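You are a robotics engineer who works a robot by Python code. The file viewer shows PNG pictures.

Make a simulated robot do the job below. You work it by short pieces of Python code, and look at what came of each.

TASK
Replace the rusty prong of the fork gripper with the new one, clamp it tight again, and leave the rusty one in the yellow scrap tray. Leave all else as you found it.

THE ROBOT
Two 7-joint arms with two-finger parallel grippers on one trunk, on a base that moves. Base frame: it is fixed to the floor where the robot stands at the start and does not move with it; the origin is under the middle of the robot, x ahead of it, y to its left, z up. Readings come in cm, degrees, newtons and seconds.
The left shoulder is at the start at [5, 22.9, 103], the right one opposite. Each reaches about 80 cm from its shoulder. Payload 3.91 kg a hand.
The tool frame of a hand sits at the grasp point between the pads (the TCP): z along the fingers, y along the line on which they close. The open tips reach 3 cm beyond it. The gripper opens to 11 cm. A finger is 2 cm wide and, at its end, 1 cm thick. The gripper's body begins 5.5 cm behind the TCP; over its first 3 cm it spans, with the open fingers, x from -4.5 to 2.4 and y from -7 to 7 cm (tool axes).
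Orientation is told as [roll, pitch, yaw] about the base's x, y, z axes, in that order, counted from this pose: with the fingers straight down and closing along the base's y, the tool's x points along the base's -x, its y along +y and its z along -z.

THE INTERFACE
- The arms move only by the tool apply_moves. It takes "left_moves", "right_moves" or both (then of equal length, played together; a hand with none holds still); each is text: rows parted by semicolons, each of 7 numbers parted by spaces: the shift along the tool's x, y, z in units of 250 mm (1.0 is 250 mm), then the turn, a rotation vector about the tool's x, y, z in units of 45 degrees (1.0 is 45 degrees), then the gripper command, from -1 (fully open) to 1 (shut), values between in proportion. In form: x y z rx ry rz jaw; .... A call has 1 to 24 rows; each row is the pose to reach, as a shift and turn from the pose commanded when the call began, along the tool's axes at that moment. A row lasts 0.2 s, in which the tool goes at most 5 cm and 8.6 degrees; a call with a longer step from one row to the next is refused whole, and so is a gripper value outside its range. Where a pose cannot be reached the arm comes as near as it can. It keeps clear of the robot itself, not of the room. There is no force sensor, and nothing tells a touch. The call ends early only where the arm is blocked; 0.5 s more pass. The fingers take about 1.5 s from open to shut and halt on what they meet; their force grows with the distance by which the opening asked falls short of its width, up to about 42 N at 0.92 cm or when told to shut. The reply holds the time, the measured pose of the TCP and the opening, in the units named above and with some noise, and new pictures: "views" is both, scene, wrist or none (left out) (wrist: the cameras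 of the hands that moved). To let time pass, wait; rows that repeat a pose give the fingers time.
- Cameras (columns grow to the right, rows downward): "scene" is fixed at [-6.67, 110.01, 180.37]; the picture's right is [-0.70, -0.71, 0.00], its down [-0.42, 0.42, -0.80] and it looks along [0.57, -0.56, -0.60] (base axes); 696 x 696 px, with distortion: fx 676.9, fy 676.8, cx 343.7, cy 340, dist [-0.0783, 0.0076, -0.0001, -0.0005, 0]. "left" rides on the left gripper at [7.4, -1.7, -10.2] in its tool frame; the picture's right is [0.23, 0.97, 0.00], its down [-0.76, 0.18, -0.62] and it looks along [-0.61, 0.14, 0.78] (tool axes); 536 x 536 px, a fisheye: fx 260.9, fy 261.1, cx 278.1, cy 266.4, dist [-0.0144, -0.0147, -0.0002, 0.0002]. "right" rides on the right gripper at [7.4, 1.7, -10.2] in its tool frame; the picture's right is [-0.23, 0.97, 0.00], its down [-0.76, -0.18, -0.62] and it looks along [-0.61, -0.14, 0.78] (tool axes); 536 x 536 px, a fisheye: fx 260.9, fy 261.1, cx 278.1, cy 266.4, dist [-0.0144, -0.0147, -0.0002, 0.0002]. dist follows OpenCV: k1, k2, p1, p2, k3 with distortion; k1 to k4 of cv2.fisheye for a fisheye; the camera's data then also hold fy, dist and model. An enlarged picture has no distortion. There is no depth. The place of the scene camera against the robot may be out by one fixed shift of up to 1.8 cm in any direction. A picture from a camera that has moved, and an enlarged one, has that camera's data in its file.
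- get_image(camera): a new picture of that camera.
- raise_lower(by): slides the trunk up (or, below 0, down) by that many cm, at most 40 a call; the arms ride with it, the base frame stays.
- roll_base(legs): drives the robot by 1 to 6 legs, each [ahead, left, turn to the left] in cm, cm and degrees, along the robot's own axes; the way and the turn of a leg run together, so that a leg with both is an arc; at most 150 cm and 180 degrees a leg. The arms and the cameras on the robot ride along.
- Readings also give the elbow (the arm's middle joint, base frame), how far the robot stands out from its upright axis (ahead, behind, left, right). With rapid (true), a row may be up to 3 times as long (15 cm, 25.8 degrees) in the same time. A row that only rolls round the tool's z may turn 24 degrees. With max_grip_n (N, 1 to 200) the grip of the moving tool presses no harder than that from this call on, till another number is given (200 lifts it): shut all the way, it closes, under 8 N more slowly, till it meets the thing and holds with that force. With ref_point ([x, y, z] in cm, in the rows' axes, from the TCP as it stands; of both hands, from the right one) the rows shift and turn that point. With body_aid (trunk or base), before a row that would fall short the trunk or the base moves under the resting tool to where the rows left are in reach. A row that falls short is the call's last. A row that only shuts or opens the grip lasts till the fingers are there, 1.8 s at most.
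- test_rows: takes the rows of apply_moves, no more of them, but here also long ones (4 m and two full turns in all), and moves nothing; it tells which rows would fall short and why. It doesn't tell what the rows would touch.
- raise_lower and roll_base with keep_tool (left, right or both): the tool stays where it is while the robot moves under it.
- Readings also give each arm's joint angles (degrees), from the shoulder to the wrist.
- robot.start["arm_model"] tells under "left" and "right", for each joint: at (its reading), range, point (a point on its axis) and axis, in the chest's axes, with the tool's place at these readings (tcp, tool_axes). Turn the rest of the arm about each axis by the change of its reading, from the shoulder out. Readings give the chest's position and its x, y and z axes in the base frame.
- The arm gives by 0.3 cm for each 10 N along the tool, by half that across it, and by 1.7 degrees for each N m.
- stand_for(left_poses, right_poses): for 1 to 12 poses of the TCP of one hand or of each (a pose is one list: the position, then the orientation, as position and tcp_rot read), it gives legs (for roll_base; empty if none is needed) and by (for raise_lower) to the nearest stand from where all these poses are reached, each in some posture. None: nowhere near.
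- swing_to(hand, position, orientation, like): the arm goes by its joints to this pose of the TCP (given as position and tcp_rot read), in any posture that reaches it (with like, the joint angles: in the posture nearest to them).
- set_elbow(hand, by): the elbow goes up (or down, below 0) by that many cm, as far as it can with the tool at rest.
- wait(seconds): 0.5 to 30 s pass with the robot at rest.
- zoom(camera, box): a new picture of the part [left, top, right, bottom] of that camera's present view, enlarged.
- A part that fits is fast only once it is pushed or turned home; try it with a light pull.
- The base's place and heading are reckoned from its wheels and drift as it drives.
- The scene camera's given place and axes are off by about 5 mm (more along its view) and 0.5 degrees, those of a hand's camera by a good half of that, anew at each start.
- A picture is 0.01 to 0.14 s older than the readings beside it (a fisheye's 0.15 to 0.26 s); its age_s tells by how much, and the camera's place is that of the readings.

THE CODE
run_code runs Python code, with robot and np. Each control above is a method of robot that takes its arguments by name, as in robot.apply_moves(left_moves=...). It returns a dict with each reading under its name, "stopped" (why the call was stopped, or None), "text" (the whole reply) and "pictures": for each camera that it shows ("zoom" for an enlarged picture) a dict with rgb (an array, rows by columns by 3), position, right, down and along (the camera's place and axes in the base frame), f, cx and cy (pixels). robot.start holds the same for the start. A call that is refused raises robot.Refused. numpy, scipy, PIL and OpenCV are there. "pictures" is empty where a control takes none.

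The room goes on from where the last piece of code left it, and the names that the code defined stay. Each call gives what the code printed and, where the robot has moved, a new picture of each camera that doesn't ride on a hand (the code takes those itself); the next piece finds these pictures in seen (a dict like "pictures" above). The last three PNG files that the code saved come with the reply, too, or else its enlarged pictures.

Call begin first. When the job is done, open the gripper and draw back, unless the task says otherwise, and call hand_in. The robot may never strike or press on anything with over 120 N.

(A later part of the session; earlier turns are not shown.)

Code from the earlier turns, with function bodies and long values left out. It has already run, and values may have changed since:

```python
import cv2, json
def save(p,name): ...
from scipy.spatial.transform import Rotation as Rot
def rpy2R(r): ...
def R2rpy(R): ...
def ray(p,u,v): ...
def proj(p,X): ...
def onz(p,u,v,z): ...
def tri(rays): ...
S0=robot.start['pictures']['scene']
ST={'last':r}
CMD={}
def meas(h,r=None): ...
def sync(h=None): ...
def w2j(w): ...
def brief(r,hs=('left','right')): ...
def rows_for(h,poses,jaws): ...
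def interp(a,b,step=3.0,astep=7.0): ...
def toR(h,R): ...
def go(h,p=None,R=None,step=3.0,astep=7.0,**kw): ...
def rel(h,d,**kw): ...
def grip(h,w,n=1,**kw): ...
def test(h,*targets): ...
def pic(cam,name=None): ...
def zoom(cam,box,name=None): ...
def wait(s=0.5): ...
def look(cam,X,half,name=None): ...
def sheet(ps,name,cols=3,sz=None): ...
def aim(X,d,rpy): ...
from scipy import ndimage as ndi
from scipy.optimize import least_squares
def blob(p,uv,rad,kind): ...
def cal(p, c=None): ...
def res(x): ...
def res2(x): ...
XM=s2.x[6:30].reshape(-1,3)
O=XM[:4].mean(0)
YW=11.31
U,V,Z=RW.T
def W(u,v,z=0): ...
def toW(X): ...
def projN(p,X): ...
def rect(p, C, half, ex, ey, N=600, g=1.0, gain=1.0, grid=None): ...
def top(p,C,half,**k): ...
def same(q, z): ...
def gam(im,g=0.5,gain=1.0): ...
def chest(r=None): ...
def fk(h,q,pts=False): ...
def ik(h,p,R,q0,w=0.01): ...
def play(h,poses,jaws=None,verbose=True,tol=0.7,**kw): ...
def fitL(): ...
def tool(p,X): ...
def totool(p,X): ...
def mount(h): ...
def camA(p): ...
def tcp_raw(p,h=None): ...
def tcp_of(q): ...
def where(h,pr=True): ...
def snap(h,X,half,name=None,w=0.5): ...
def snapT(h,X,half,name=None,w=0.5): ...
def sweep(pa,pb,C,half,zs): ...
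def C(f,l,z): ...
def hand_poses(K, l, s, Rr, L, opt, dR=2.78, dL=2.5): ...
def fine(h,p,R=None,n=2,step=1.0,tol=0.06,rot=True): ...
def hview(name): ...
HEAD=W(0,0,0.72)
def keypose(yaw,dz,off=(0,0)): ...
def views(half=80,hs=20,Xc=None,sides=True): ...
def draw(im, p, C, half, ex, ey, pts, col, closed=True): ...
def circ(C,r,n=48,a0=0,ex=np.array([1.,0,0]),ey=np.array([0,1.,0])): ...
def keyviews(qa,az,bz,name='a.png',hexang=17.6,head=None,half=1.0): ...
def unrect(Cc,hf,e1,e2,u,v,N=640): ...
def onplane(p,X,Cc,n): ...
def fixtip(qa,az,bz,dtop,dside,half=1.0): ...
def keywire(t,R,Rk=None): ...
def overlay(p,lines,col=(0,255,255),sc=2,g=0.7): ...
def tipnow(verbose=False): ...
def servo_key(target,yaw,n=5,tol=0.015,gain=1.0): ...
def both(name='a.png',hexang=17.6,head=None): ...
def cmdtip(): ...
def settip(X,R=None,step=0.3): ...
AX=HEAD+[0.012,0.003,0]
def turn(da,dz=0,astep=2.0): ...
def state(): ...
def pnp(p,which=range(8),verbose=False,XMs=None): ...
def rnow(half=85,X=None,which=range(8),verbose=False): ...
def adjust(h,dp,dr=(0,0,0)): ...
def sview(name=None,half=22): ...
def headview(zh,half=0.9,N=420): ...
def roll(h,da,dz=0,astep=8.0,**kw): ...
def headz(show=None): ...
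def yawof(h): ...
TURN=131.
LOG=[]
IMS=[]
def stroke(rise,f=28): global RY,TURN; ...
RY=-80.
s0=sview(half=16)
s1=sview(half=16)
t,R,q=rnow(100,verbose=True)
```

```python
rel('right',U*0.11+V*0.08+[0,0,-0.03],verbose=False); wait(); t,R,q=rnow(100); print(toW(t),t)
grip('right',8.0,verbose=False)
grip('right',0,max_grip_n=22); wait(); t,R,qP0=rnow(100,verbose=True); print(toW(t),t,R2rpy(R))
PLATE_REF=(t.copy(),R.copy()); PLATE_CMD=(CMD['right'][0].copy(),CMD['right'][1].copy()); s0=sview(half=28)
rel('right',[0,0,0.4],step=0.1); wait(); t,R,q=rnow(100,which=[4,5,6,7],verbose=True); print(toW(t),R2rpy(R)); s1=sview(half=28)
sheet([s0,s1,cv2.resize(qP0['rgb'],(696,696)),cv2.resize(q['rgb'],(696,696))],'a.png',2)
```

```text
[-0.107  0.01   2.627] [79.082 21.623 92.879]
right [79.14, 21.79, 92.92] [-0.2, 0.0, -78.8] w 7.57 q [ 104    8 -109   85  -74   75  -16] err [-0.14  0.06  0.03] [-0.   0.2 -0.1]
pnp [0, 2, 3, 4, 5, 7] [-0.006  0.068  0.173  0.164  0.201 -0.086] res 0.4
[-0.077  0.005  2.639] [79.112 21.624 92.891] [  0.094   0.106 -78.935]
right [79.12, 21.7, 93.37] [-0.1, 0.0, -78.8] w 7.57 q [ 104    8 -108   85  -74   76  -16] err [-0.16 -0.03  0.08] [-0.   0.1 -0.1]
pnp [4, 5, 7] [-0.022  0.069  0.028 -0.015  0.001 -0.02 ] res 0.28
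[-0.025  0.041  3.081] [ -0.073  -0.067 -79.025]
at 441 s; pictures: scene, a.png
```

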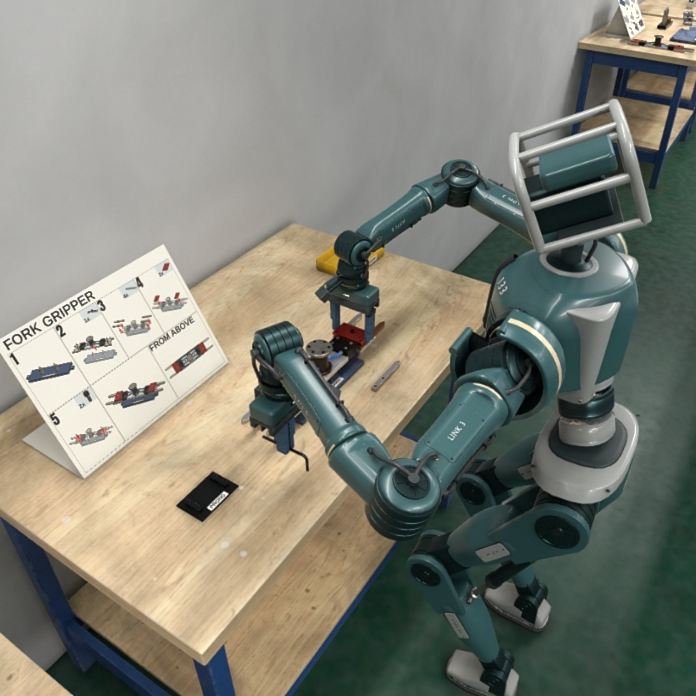

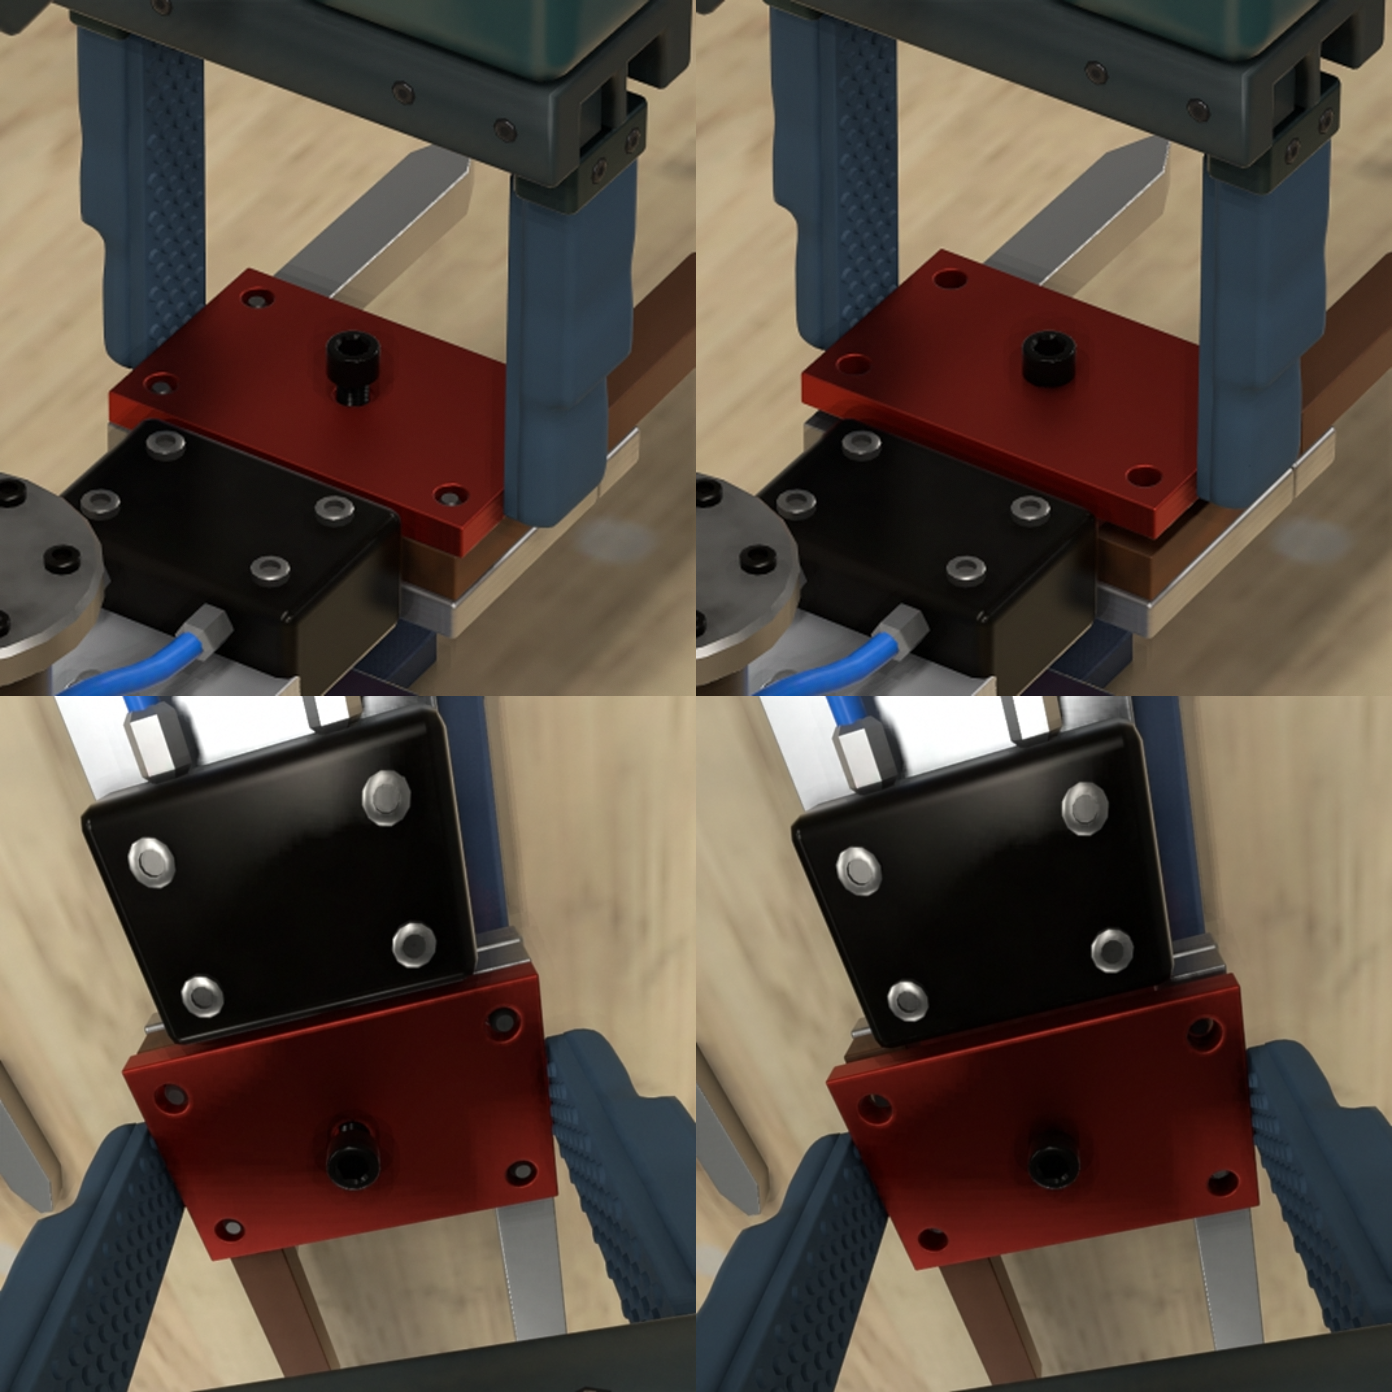

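```python
rel('right',[0,0,0.8],step=0.15); wait(); s0=sview(half=28)
rel('right',[0,0,3.3],step=0.6); wait(); s1=sview(half=28)
print(ST['last']['right_gripper_width'])
sheet([s0,s1],'a.png',2)
```

```text
right [79.04, 21.8, 94.16] [-0.2, 0.0, -78.8] w 7.57 q [ 105    8 -108   85  -73   77  -17] err [-0.24  0.07  0.07] [-0.   0.2 -0.1]
right [79.09, 21.79, 97.47] [-0.1, 0.0, -78.8] w 7.57 q [ 108    9 -105   84  -71   80  -17] err [-0.19  0.06  0.08] [-0.   0.1 -0.1]
7.57
at 445 s; pictures: scene, a.png
```

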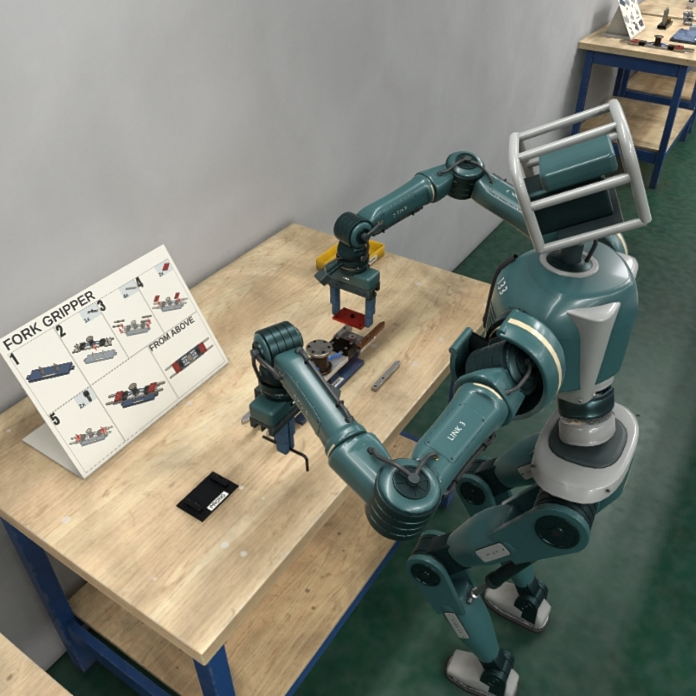

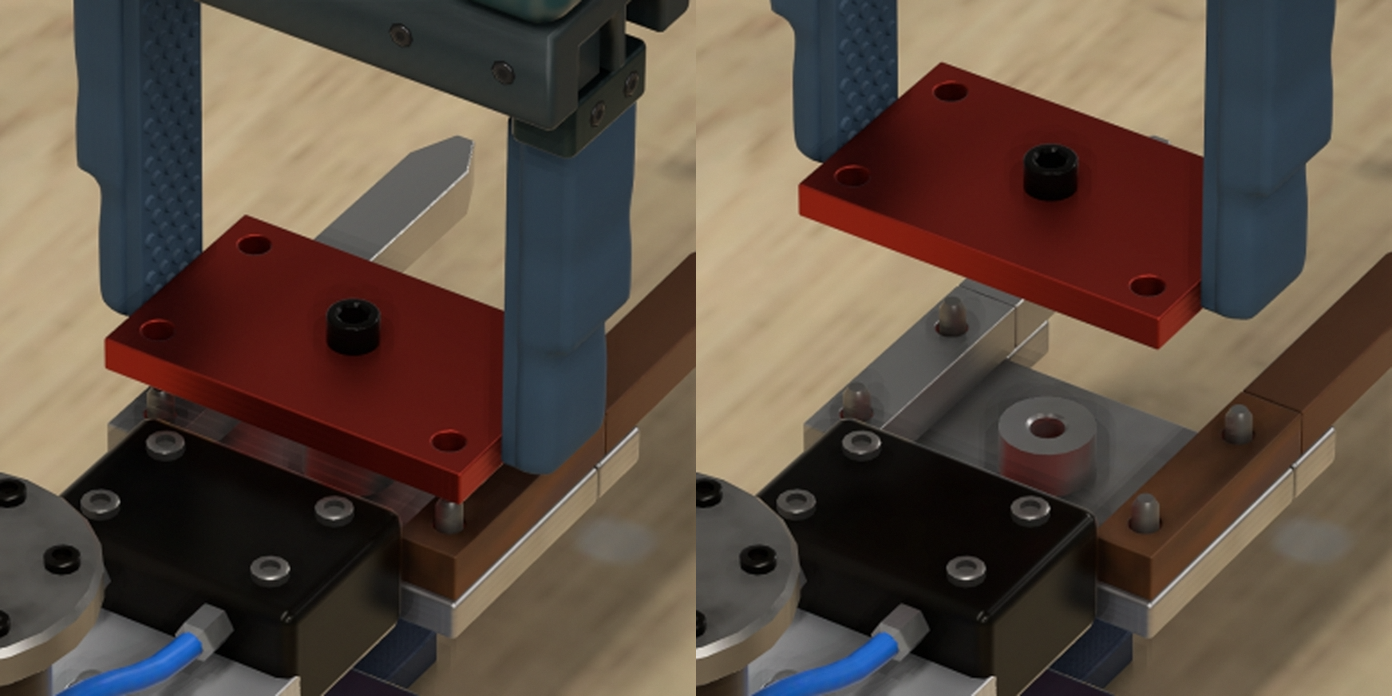

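```python
PP=W(-1,-17.5)
go('right',list(PP[:2])+[97.4],step=2)
go('right',list(PP[:2])+[89.0],step=1.5); wait(); where('right')
def sview2(X,half=28):
    c=proj(S0,X)+SOFF; return zoom('scene',[c[0]-half,c[1]-half,c[0]+half,c[1]+half])
SOFF=np.array([352,332])-proj(S0,HEAD); print(SOFF)
ims=[sview2([PP[0],PP[1],85.5])]
for z in (88.0,87.5,87.25):
    go('right',list(PP[:2])+[z],step=0.15,verbose=False); wait(); where('right'); ims.append(sview2([PP[0],PP[1],85.5]))
sheet(ims,'a.png',2,sz=560)
```

```text
right [81.26, 4.22, 97.58] [-0.1, 0.0, -78.8] w 7.57 q [ 112   40 -110  106  -75   81  -27] err [-0.38 -0.06  0.18] [-0.   0.1 -0.1]
right [81.44, 4.29, 88.9] [-0.2, 0.0, -78.8] w 7.57 q [ 104   38 -115  105  -83   72  -25] err [-0.2   0.01 -0.1 ] [-0.   0.2 -0.1]
right cam-tcp [81.27  4.34 89.03] [ -0.1  -0.  -79.1] err [-0.37  0.06  0.03] [-0.04  0.09 -0.39]
[-1.473  1.837]
right cam-tcp [81.59  4.24 88.15] [ -0.2  -0.  -79.1] err [-0.05 -0.04  0.15] [-0.08  0.19 -0.38]
right cam-tcp [81.59  4.23 87.65] [ -0.  -0. -79.] err [-0.06 -0.05  0.15] [-0.03  0.03 -0.34]
right cam-tcp [81.44  4.32 87.31] [ -0.    0.  -79.1] err [-0.2   0.04  0.06] [ 0.01  0.   -0.37]
at 454 s; pictures: scene, a.png
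```

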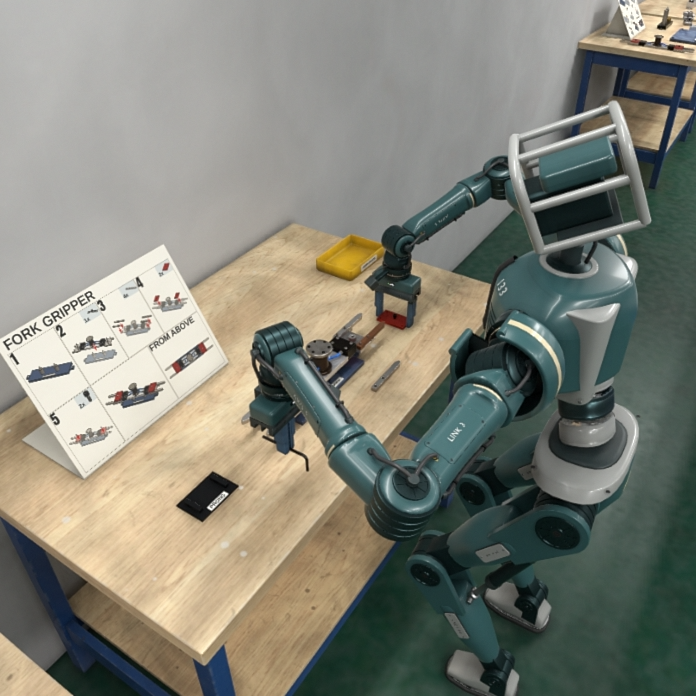

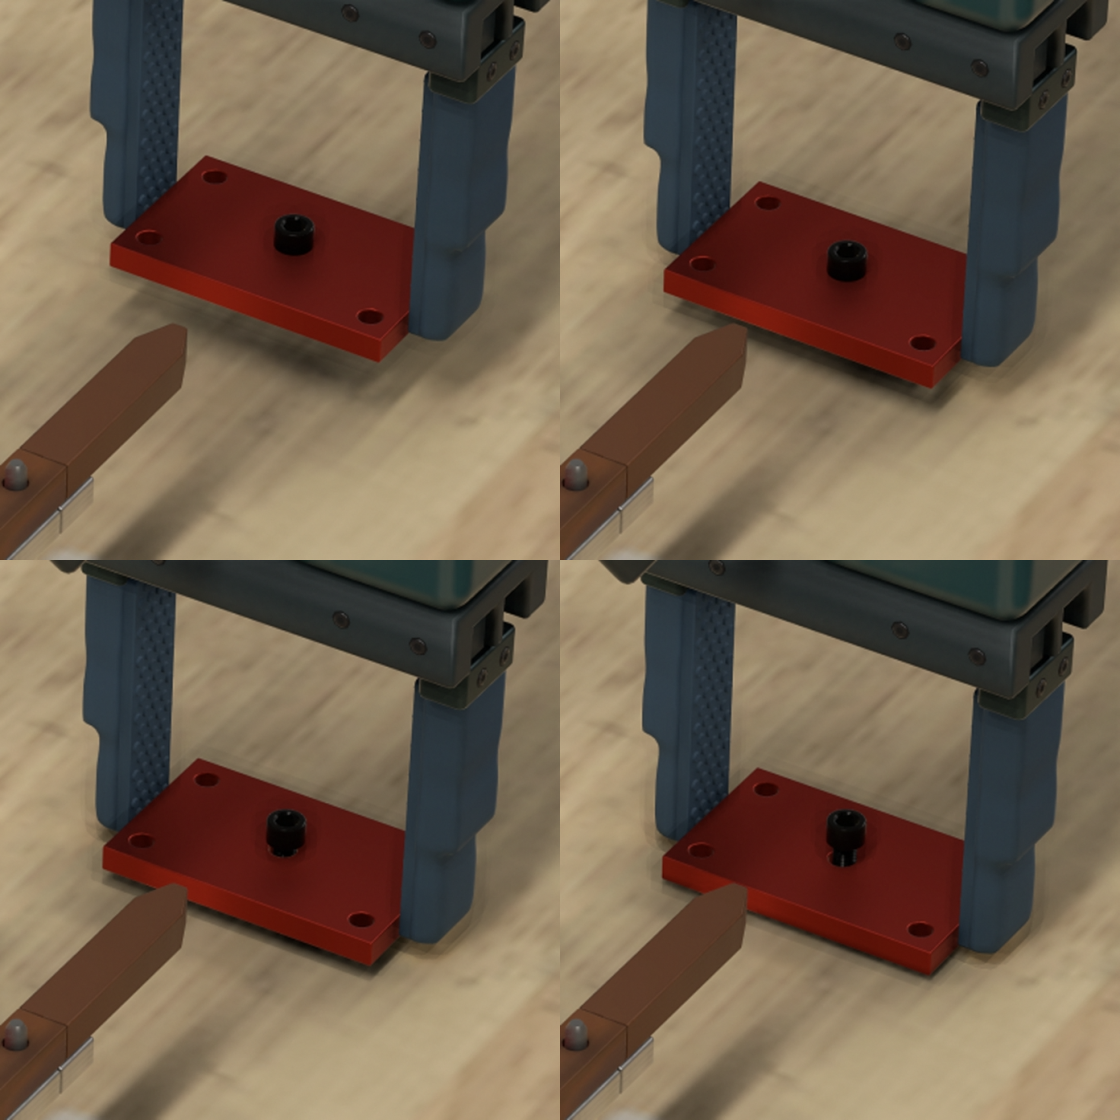

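```python
go('right',list(PP[:2])+[87.08],step=0.1,verbose=False); wait(); where('right')
PLATE_PUT=(CMD['right'][0].copy(),CMD['right'][1].copy())
grip('right',9.2); s0=sview2([PP[0],PP[1],85.5])
rel('right',[0,0,10],step=1.5)
grip('right',3.2,verbose=False)
RG=W(-3.12,-4.7)
go('right',list(RG[:2])+[97],step=2.5)
go('right',list(RG[:2])+[94],step=1); wait(); t,R,q=rnow(100,W(0,0),verbose=True); print(toW(t),t-CMD['right'][0],R2rpy(R))
sheet([s0,cv2.resize(q['rgb'],(696,696)),top(q,W(-1,-2,-0.56),7,N=696,grid=1,g=0.7)],'a.png',3)
```

```text
right cam-tcp [81.54  4.39 87.15] [ -0.1  -0.  -79. ] err [-0.1   0.12  0.07] [-0.06  0.08 -0.31]
right [81.57, 4.39, 87.14] [-0.2, 0.0, -78.8] w 9.17 q [ 102   37 -116  104  -85   69  -24] err [-0.07  0.11  0.06] [-0.   0.2 -0.1]
right [81.65, 4.13, 97.3] [-0.2, 0.0, -78.8] w 9.17 q [ 112   39 -111  105  -75   80  -27] err [ 0.01 -0.15  0.22] [-0.   0.2 -0.1]
right [76.83, 16.48, 96.79] [-0.2, 0.0, -78.8] w 3.25 q [ 110   19 -107   99  -72   78  -13] err [-0.22  0.07 -0.21] [-0.   0.2 -0.1]
right [76.9, 16.52, 93.97] [-0.2, 0.0, -78.8] w 3.25 q [ 107   18 -109   99  -75   75  -12] err [-0.15  0.11 -0.03] [-0.   0.2 -0.1]
pnp [1, 6, 7] [-0.009  0.011  0.192 -0.035  0.032 -0.041] res 0.24
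[-3.356 -4.762  3.723] [-0.219 -0.107 -0.025] [ -0.11   -0.032 -78.997]
at 464 s; pictures: scene
```

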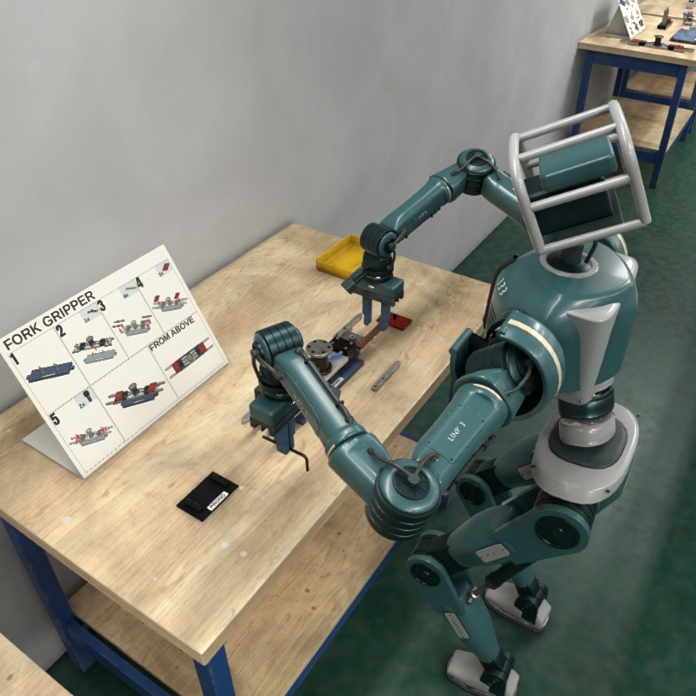

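```python
sheet([s0,q,top(q,W(-1,-2,-0.56),7,N=696,grid=1,g=0.7),sview(half=28)],'b.png',2,sz=640)
```

```text
at 464 s; pictures: b.png
```

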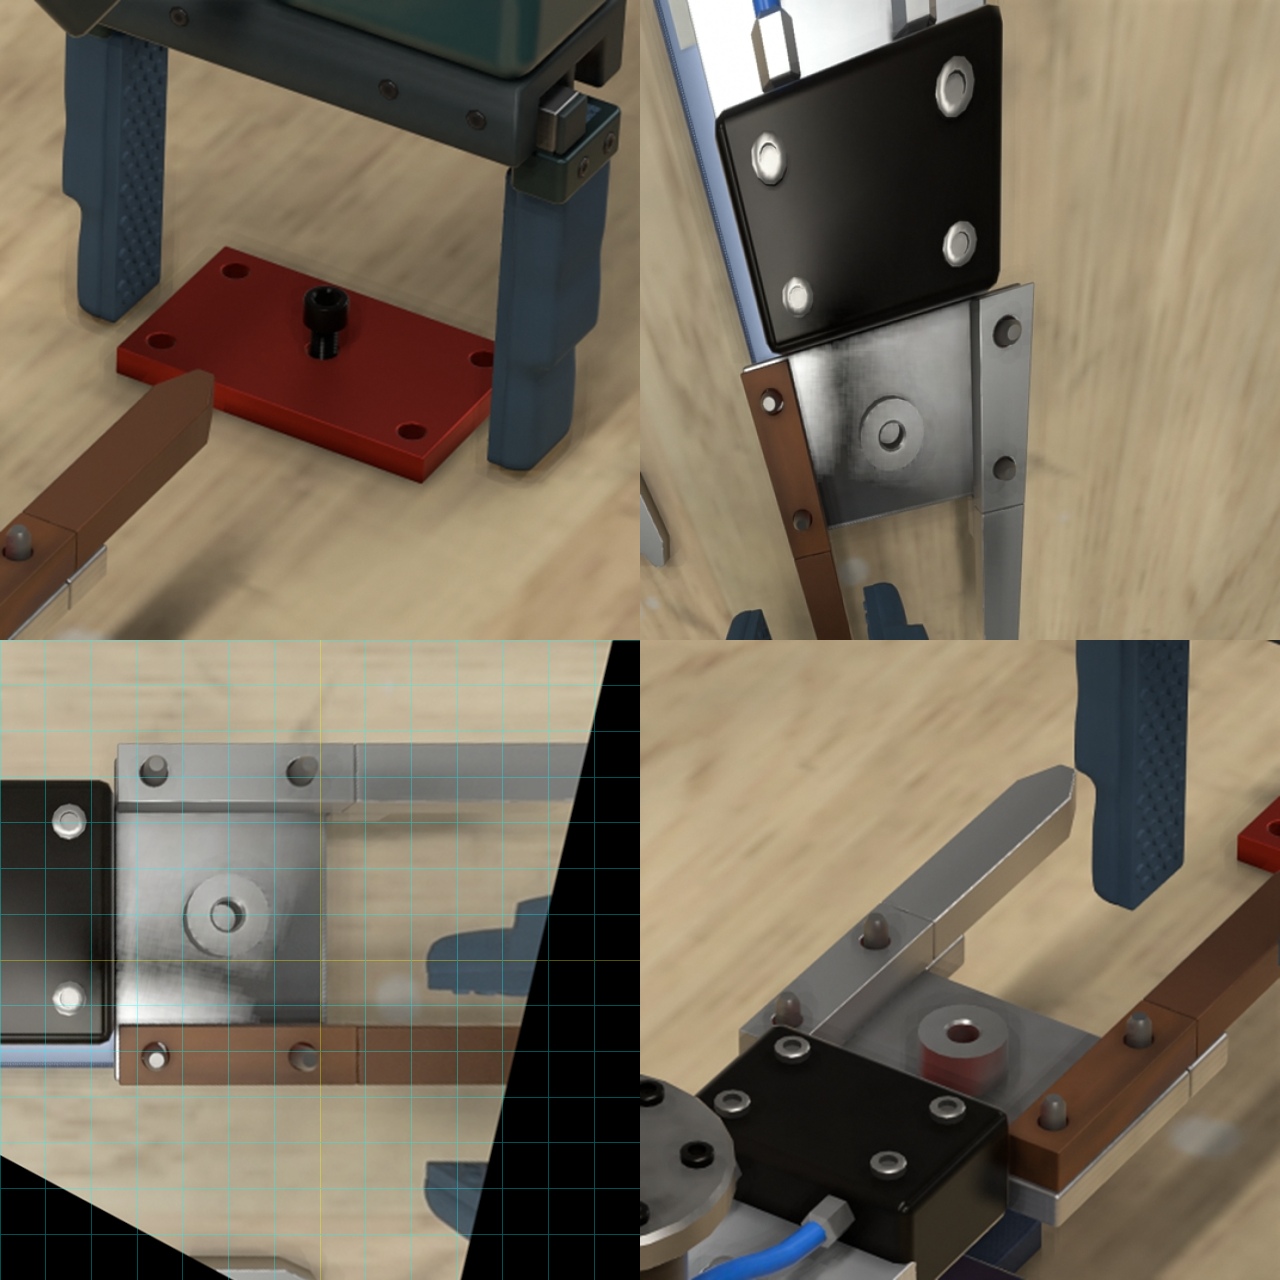

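```python
def markpx(q,j,X):
    hf=0.6; N=73; im=rect(q,X,hf,-V,-U,N=N); sc=N/2/hf
    if im.max(2).min()==0: return None
    c=blob({'rgb':im},[36,36],(0.24 if j<4 else 0.54)*sc,'pin' if j<4 else 'w')
    if c is None or np.linalg.norm(c-36)>0.15*sc: return None
    return proj(q,X+(-V*(c[0]-36)-U*(c[1]-36))/sc)
def pnp(p,which=range(8),verbose=False,XMs=None):
    XMs=XM if XMs is None else XMs
    q0=cal(p); N=p['rgb'].shape[0]
    S=np.zeros((61,61))
    for j in which:
        im=rect(q0,XMs[j],1.0,-V,-U,N=121)[...,2].astype(float)
        dg=(ndi.gaussian_filter(im,4.8)-ndi.gaussian_filter(im,12)) if j<4 else (ndi.gaussian_filter(im,12)-ndi.gaussian_filter(im,24))
        dg=dg[30:91,30:91]; S+=dg/max(np.abs(dg).max(),10)*(0.6 if j<4 else 1)
    k=np.unravel_index(np.argmax(S),S.shape); sh=(-V*(k[1]-30)-U*(k[0]-30))/60.5
    q=dict(q0); q['position']=q0['position']-sh
    for it in range(2):
        obs=[(j,markpx(q,j,XMs[j])) for j in which]; obs=[o for o in obs if o[1] is not None]
        if not obs: print('pnp: no marks'); q0['d']=np.zeros(6); q0['n']=0; return q0
        while True:
            f=lambda x: np.concatenate([(proj(cal(q0,x),XMs[j])-c)/0.35 for j,c in obs]+[x[:3]/0.08,x[3:]/0.12])
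            s=least_squares(f,np.zeros(6),loss='soft_l1')
            r=np.linalg.norm(s.fun[:2*len(obs)].reshape(-1,2),axis=1)*0.35
            if len(obs)>3 and r.max()>1.0: obs.pop(int(np.argmax(r)))
            else: break
        q=cal(q0,s.x)
    if verbose or len(obs)<4: print('pnp',[j for j,c in obs],s.x,'res',r.max().round(2))
    q['d']=s.x; q['n']=len(obs)
    return q
t,R,q=rnow(100,W(0,1),verbose=True); print(toW(t),t-CMD['right'][0])
adjust('right',[-0.16,0.0,0.03],[0,0.1,-0.25])
RG=W(-3.12,-4.6)
go('right',list(RG[:2])+[91.87],[0,0,YW-90],step=0.5); wait(); t,R,q=rnow(110,W(0,1),verbose=True); print(toW(t),t-CMD['right'][0],R2rpy(R))
pic('right','a.png'); sview('b.png',half=34)
```

```text
pnp [0, 1, 4, 5, 6, 7] [ 0.015  0.025  0.174 -0.053  0.061 -0.083] res 0.74
[-3.328 -4.772  3.748] [-0.19  -0.111 -0.001]
right [77.11, 16.49, 91.96] [-0.2, 0.0, -78.8] w 3.25 q [ 105   18 -110   99  -77   73  -12] err [ 0.08 -0.02  0.09] [-0.   0.2 -0.1]
pnp [0, 1, 4, 5, 6, 7] [ 0.079  0.017  0.1   -0.054  0.041 -0.048] res 0.89
[-3.147 -4.704  1.636] [-0.006 -0.107  0.018] [ -0.071  -0.104 -78.892]
at 466 s; pictures: scene, a.png, b.png
```

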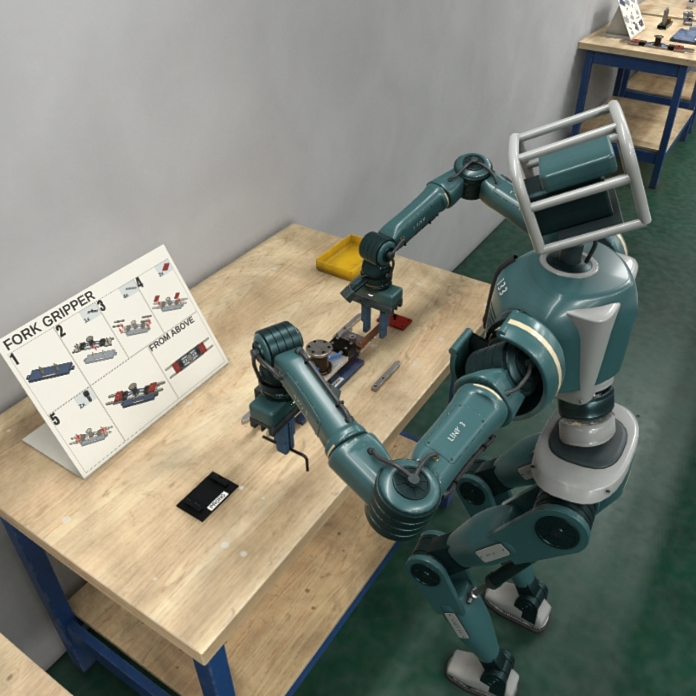

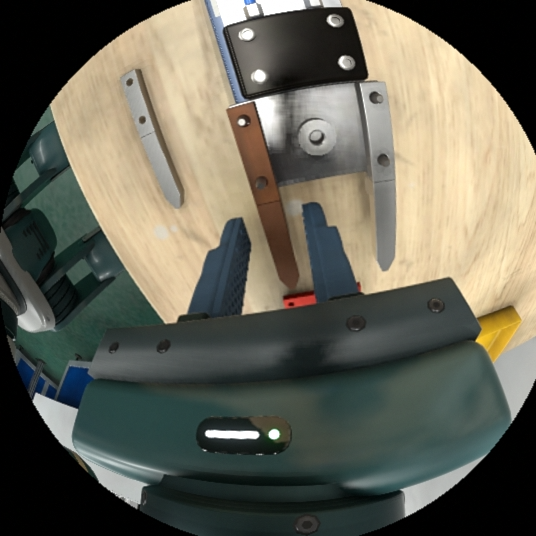

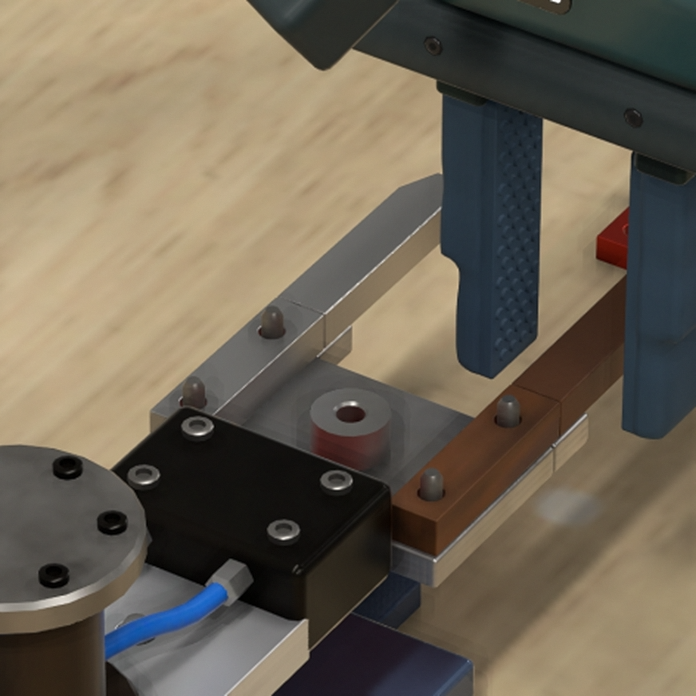

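```python
grip('right',1.7,verbose=False)
grip('right',0,max_grip_n=30); wait(); t,R,qR0=rnow(110,W(0,1),verbose=True); print(toW(t),R2rpy(R))
PRONG_REF=(t.copy(),R.copy()); PRONG_CMD=(CMD['right'][0].copy(),CMD['right'][1].copy())
zR0=same(qR0,snap('right',W(-3.12,0,-0.56),55,w=0))
ims=[sview(half=28)]
rel('right',[0,0,0.6],step=0.1); wait(); ims.append(sview(half=28)); t,R,q=rnow(110,W(0,1),which=[4,5,6,7]); print(toW(t),R2rpy(R))
sheet(ims,'a.png',2)
```

```text
right [77.12, 16.5, 91.96] [0.0, -0.1, -78.5] w 1.2 q [ 105   18 -110   99  -77   73  -12] err [ 0.09 -0.01  0.09] [-0.1 -0.   0.2]
pnp [0, 1, 4, 5, 6, 7] [-0.023  0.012  0.067 -0.05   0.024 -0.094] res 0.95
[-3.134 -4.706  1.647] [ -0.169  -0.061 -78.505]
right [77.02, 16.67, 92.55] [0.0, -0.1, -78.5] w 1.2 q [ 106   18 -110   99  -77   74  -12] err [-0.01  0.16  0.08] [-0.1 -0.   0.2]
[-3.114 -4.651  2.225] [ -0.062  -0.024 -78.51 ]
at 470 s; pictures: scene, a.png
```

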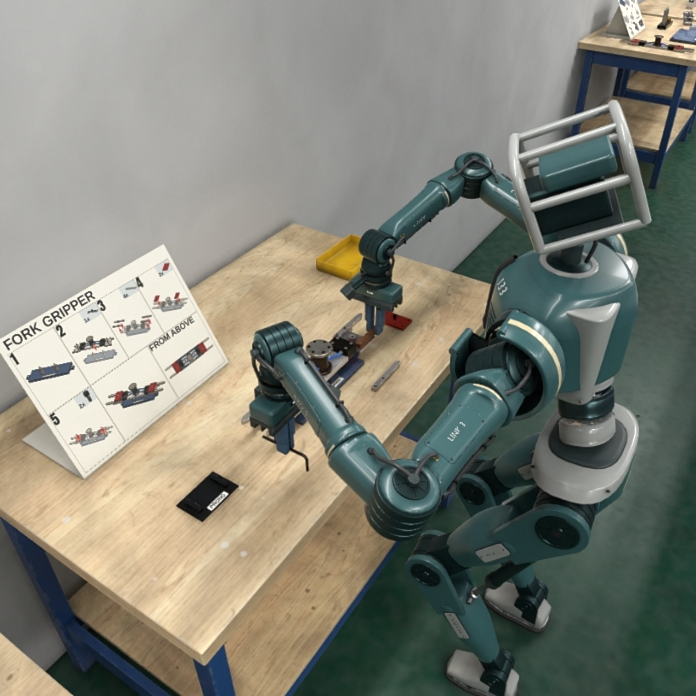

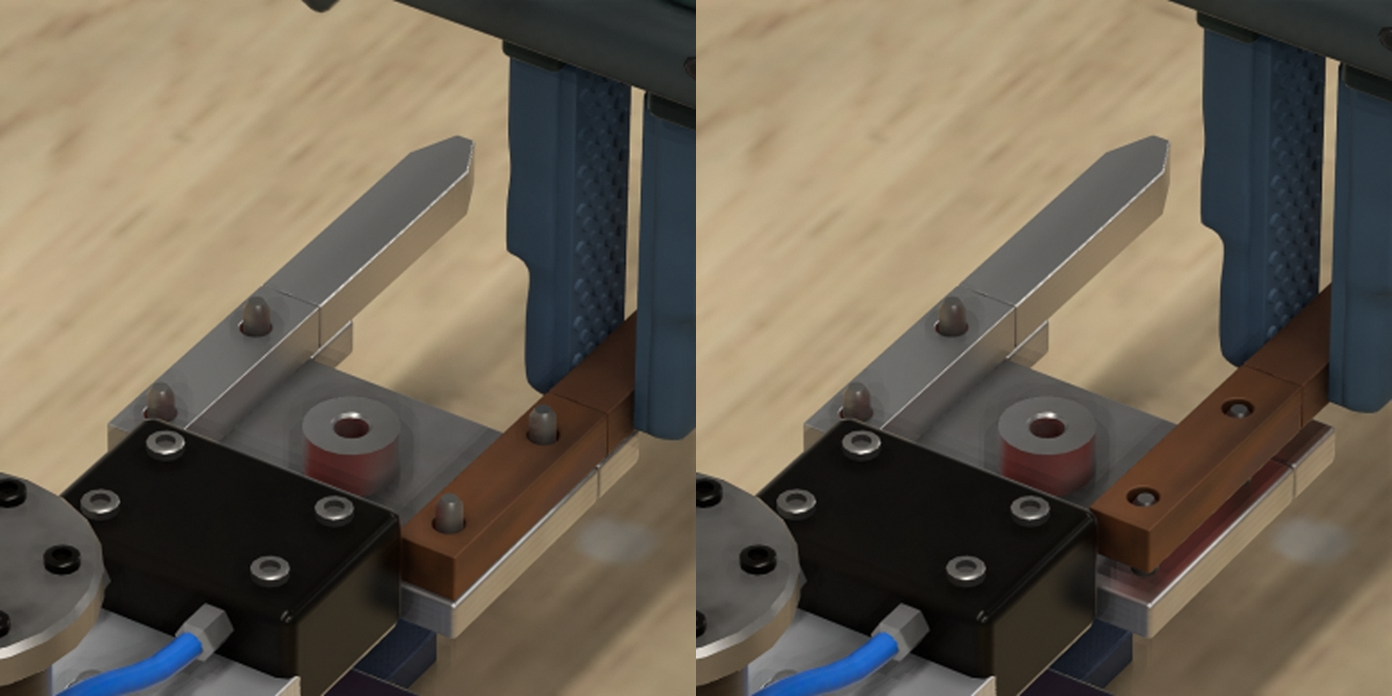

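```python
rel('right',[0,0,1.4],step=0.2); rel('right',[0,0,6],step=1.5)
go('right',[92,-4,101],[0,0,YW-90],step=2.5)
wait(); TR=np.array([110,-8.5,86])
Tr1=snap('right',TR,60); tr1=cal(Tr1)
zt=sview2(TR,45)
pic('right','b.png')
sheet([Tr1,zt],'a.png',2,sz=696)
```

```text
right [77.02, 16.51, 93.97] [0.0, -0.1, -78.5] w 1.2 q [ 107   18 -108   99  -75   75  -13] err [-0.01 -0.    0.1 ] [-0.1 -0.   0.2]
right [76.92, 16.43, 100.02] [0.0, 0.0, -78.5] w 1.2 q [ 113   19 -105   98  -69   81  -15] err [-0.11 -0.08  0.15] [-0.   0.   0.2]
right [92.15, -3.87, 101.11] [0.0, -0.1, -78.5] w 1.2 q [ 111   42 -108   81  -74   89  -53] err [0.15 0.13 0.11] [-0.1 -0.   0.2]
at 477 s; pictures: scene, b.png, a.png
```

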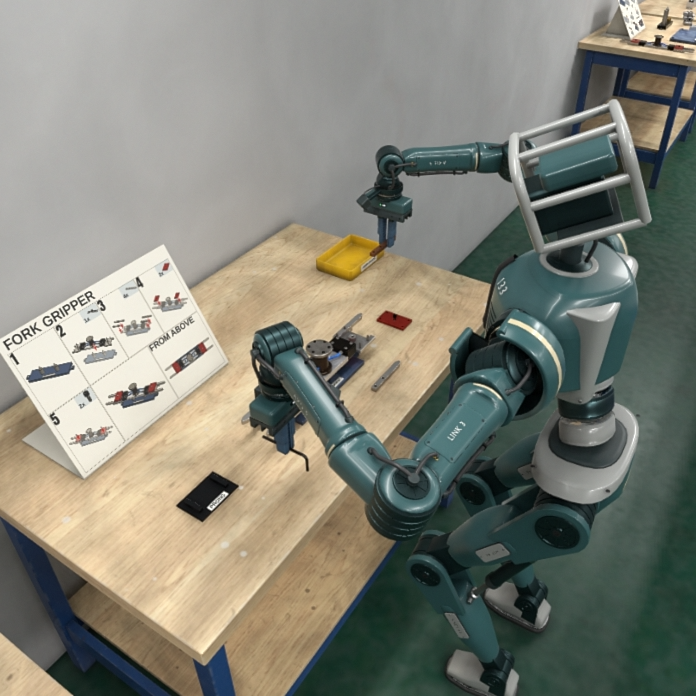

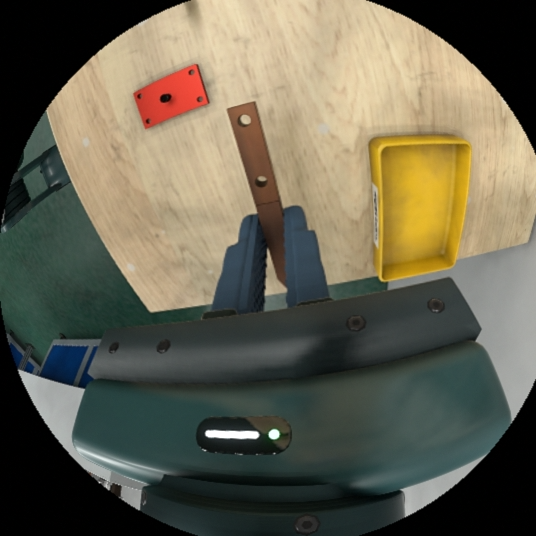

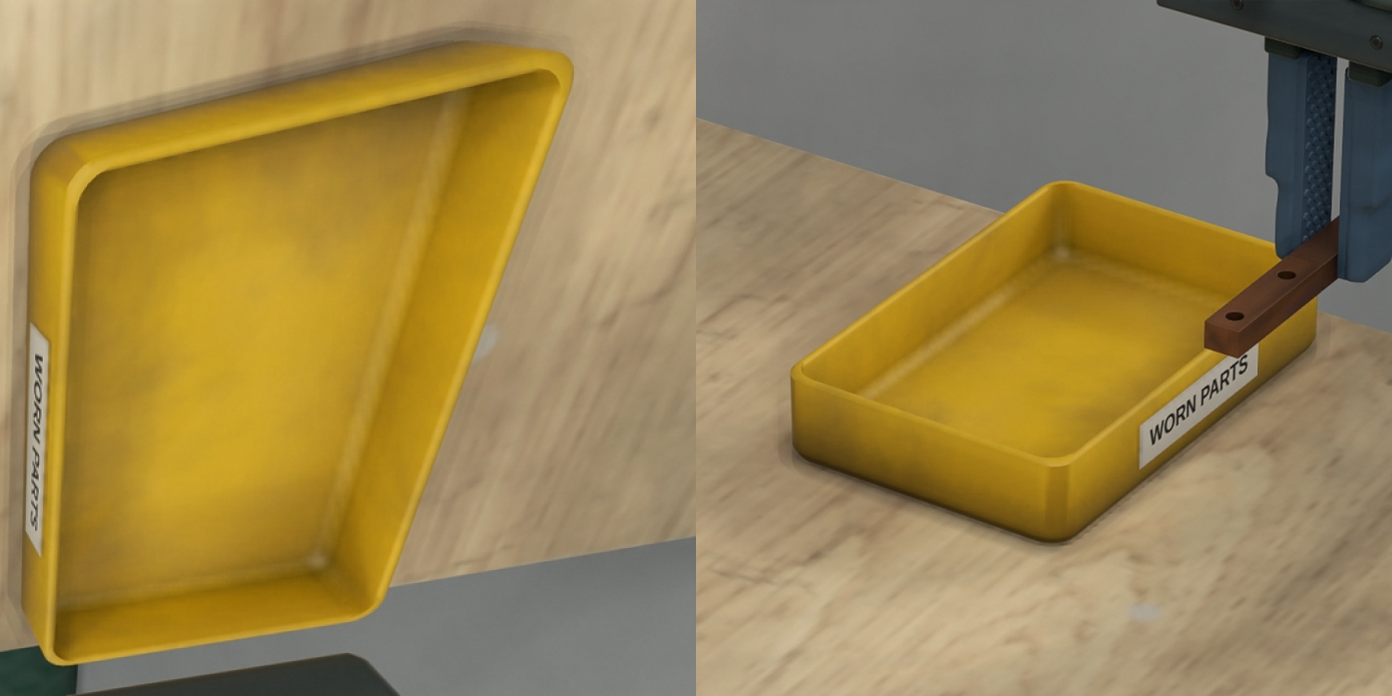

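```python
zt2=dict(zt); zt2['cx']+=SOFF[0]*zt['f']/676.9; zt2['cy']+=SOFF[1]*zt['f']/676.9
k=536/696
for a_,b_ in (((80,175),(1055-696,463)),((562,62),(796-696,370)),((372,611),(1062-696,183))):
    X,e=tri([ray(tr1,a_[0]*k,a_[1]*k),ray(zt2,*b_)]); print(X,toW(X),e)
print('floor corner',tri([ray(tr1,320*k,558*k),ray(zt2,1060-696,253)]))
for a_ in ((80,175),(562,62),(372,611),(55,660)): print(toW(onz(tr1,a_[0]*k,a_[1]*k,87.3)))
for uu in (23,25):
  for tilt in (0,15):
    p=W(uu,-36); p[2]=87.6
    R=Rot.from_rotvec(-V*tilt,degrees=True).as_matrix()@rpy2R([0,0,YW-90]); print(uu,tilt,R[:,2]); test('right',(p+[0,0,6],R),(p,R))
```

```text
[102.137  -1.22   87.567] [ 18.02  -26.911  -2.684] [0.077, 0.077]
[113.03    0.838  87.585] [ 29.105 -27.03   -2.666] [0.106, 0.106]
[116.364 -16.001  87.542] [ 29.072 -44.195  -2.709] [0.082, 0.082]
floor corner (array([115.674, -15.31 ,  85.084]), [0.145, 0.145])
[ 18.042 -27.016  -2.952]
[ 29.203 -27.109  -2.952]
[ 29.173 -44.434  -2.952]
[ 17.909 -44.315  -2.952]
23 0 [ 0.  0. -1.]
right hand would fall short: row 2, 3 (row 2: joint 4 at its end (1 is at the shoulder); short by 3.9 cm and 0.0 degrees; no clear posture reaches the last pose from here; it does with the base 10.0 cm ahead and 0.0 to the left; it does with the tool turned by [6.0, -29.0, 0.0] degrees about the base axes; with body_aid the robot looks for a place from which the rows are in reach)
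23 15 [ 0.254  0.051 -0.966]
every row is in reach
25 0 [ 0.  0. -1.]
right hand would fall short: row 3, 4 (row 3: joint 4 at its end (1 is at the shoulder); short by 6.1 cm and 0.0 degrees; no clear posture reaches the last pose from here; it does with the base 10.0 cm ahead and 0.0 to the left; with body_aid the robot looks for a place from which the rows are in reach)
25 15 [ 0.254  0.051 -0.966]
right hand would fall short: row 3, 4 (row 3: the arm is stretched; short by 0.8 cm and 0.0 degrees; no clear posture reaches the last pose from here; it does with the base 10.0 cm ahead and 0.0 to the left; it does with the tool turned by [6.0, -29.0, 0.0] degrees about the base axes; with body_aid the robot looks for a place from which the rows are in reach)
at 477 s; pictures: scene
```

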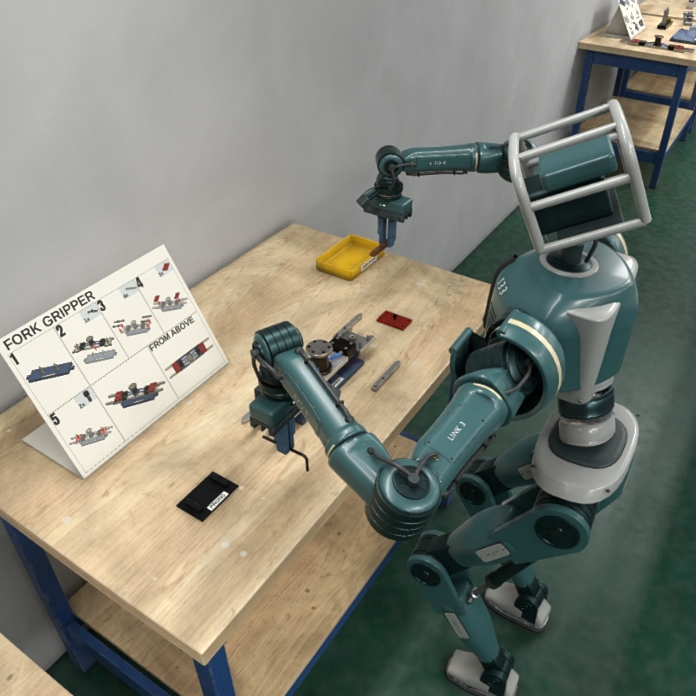

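```python
RT=Rot.from_rotvec(-V*13,degrees=True).as_matrix()@rpy2R([0,0,YW-90])
p=W(22.4,-36.8)
test('right',([p[0],p[1],95],RT),([p[0],p[1],87.5],RT))
go('right',[p[0],p[1],95],RT,step=2)
go('right',[p[0],p[1],88.6],RT,step=1); wait(); where('right')
ims=[sview2(TR,45)]
for z in (88.3,88.1,87.9,87.75):
    go('right',[p[0],p[1],z],RT,step=0.15,verbose=False); wait(); t,R=where('right'); print('   ',ST['last']['right_position'])
ims.append(sview2(TR,45)); ims.append(snapT('right',[1,0,3],110))
sheet(ims,'a.png',3,sz=536)
```

```text
every row is in reach
right [108.21, -9.95, 95.04] [13.2, -0.2, -78.6] w 1.2 q [  96   28 -106   34  -78   74  -84] err [-0.16  0.11  0.04] [-0.2 -0.2  0.1]
right [108.54, -10.02, 88.63] [13.2, -0.1, -78.5] w 1.2 q [  89   26 -105   30  -78   68  -86] err [0.17 0.04 0.03] [-0.1 -0.2  0.2]
right cam-tcp [108.48 -10.11  88.69] [ 13.2   0.  -78.6] err [ 0.11 -0.05  0.09] [ 0.04 -0.17  0.08]
right cam-tcp [108.42 -10.11  88.54] [ 13.1  -0.  -78.7] err [ 0.04 -0.05  0.24] [ 0.01 -0.15  0.  ]
    [108.5, -10.0, 88.49]
right cam-tcp [108.44 -10.02  88.17] [ 13.2  -0.  -78.7] err [0.07 0.04 0.07] [-0.   -0.21  0.01]
    [108.52, -9.86, 88.21]
right cam-tcp [108.45 -10.02  88.13] [ 13.2  -0.  -78.7] err [0.08 0.04 0.23] [-0.   -0.21  0.  ]
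    [108.52, -9.87, 88.17]
right cam-tcp [108.52 -10.13  87.89] [ 13.2   0.  -78.7] err [ 0.15 -0.07  0.14] [ 0.04 -0.17  0.04]
    [108.45, -10.01, 87.84]
at 487 s; pictures: scene, a.png
```

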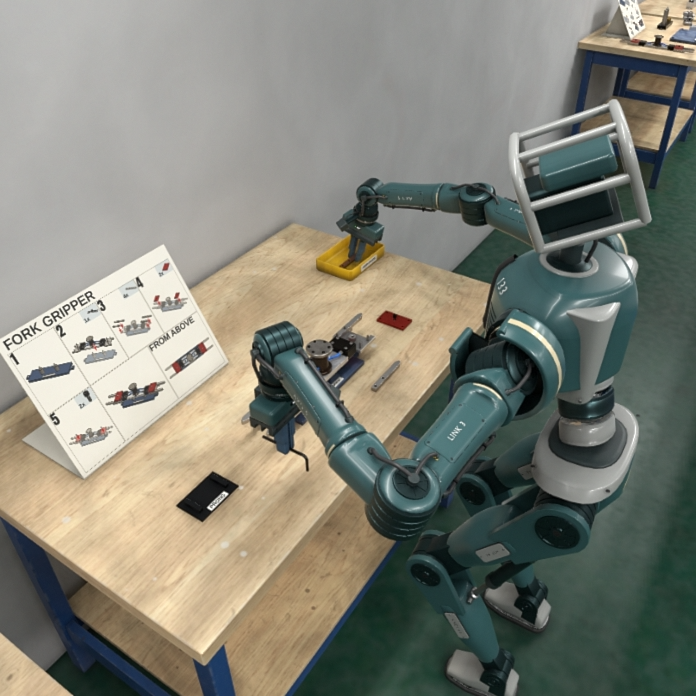

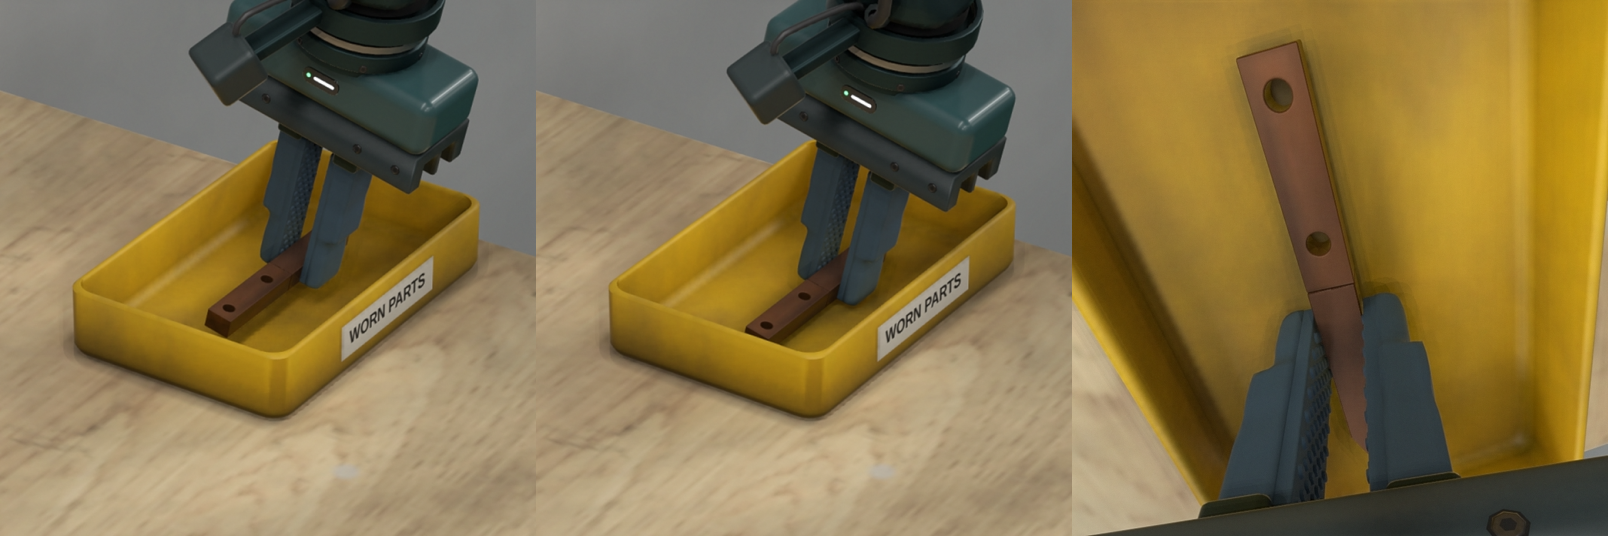

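```python
go('right',[p[0],p[1],87.6],RT,step=0.15,verbose=False); wait(); where('right')
grip('right',2.0); wait()
go('right',CMD['right'][0]-RT[:,2]*1.0+[0,0,0.5],step=0.5,verbose=False)
rel('right',[-1,0,7],step=1.5)
s0=sview2(TR,45)
go('right',[88,0,101],[0,0,YW-90],step=2.5)
grip('right',3.2,verbose=False)
NG=W(-10.5,1.0)
go('right',list(NG[:2])+[100],step=2.5)
go('right',list(NG[:2])+[91],step=2); wait()
Na=snap('right',[*W(-10.5,4)[:2],85.06],90); na=cal(Na)
sheet([s0,top(na,[*W(-10.5,3)[:2],85.06],6,N=696,grid=0.5,g=0.7)],'a.png',2)
```

```text
right cam-tcp [108.52  -9.98  87.85] [ 13.1  -0.1 -78.7] err [0.15 0.08 0.25] [-0.06 -0.12 -0.02]
right [108.65, -9.9, 87.88] [13.2, -0.2, -78.5] w 2.05 q [  88   26 -105   30  -78   68  -86] err [0.28 0.16 0.28] [-0.2 -0.2  0.2]
right [107.28, -9.88, 96.3] [13.2, -0.2, -78.5] w 2.05 q [  98   32 -105   41  -80   75  -81] err [0.13 0.22 0.23] [-0.2 -0.2  0.2]
right [87.87, 0.1, 101.06] [0.1, -0.2, -78.6] w 2.05 q [ 113   41 -108   91  -73   87  -42] err [-0.13  0.1   0.06] [-0.2 -0.1  0.1]
right [68.79, 20.71, 100.05] [-0.1, -0.3, -78.7] w 3.24 q [ 116   10 -102  104  -67   78    0] err [0.09 0.15 0.05] [-0.3  0.  -0. ]
right [68.74, 20.48, 90.85] [0.1, -0.2, -78.6] w 3.24 q [ 107    8 -110  106  -78   69    4] err [ 0.04 -0.08 -0.15] [-0.2 -0.1  0.1]
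at 500 s; pictures: scene, a.png
```

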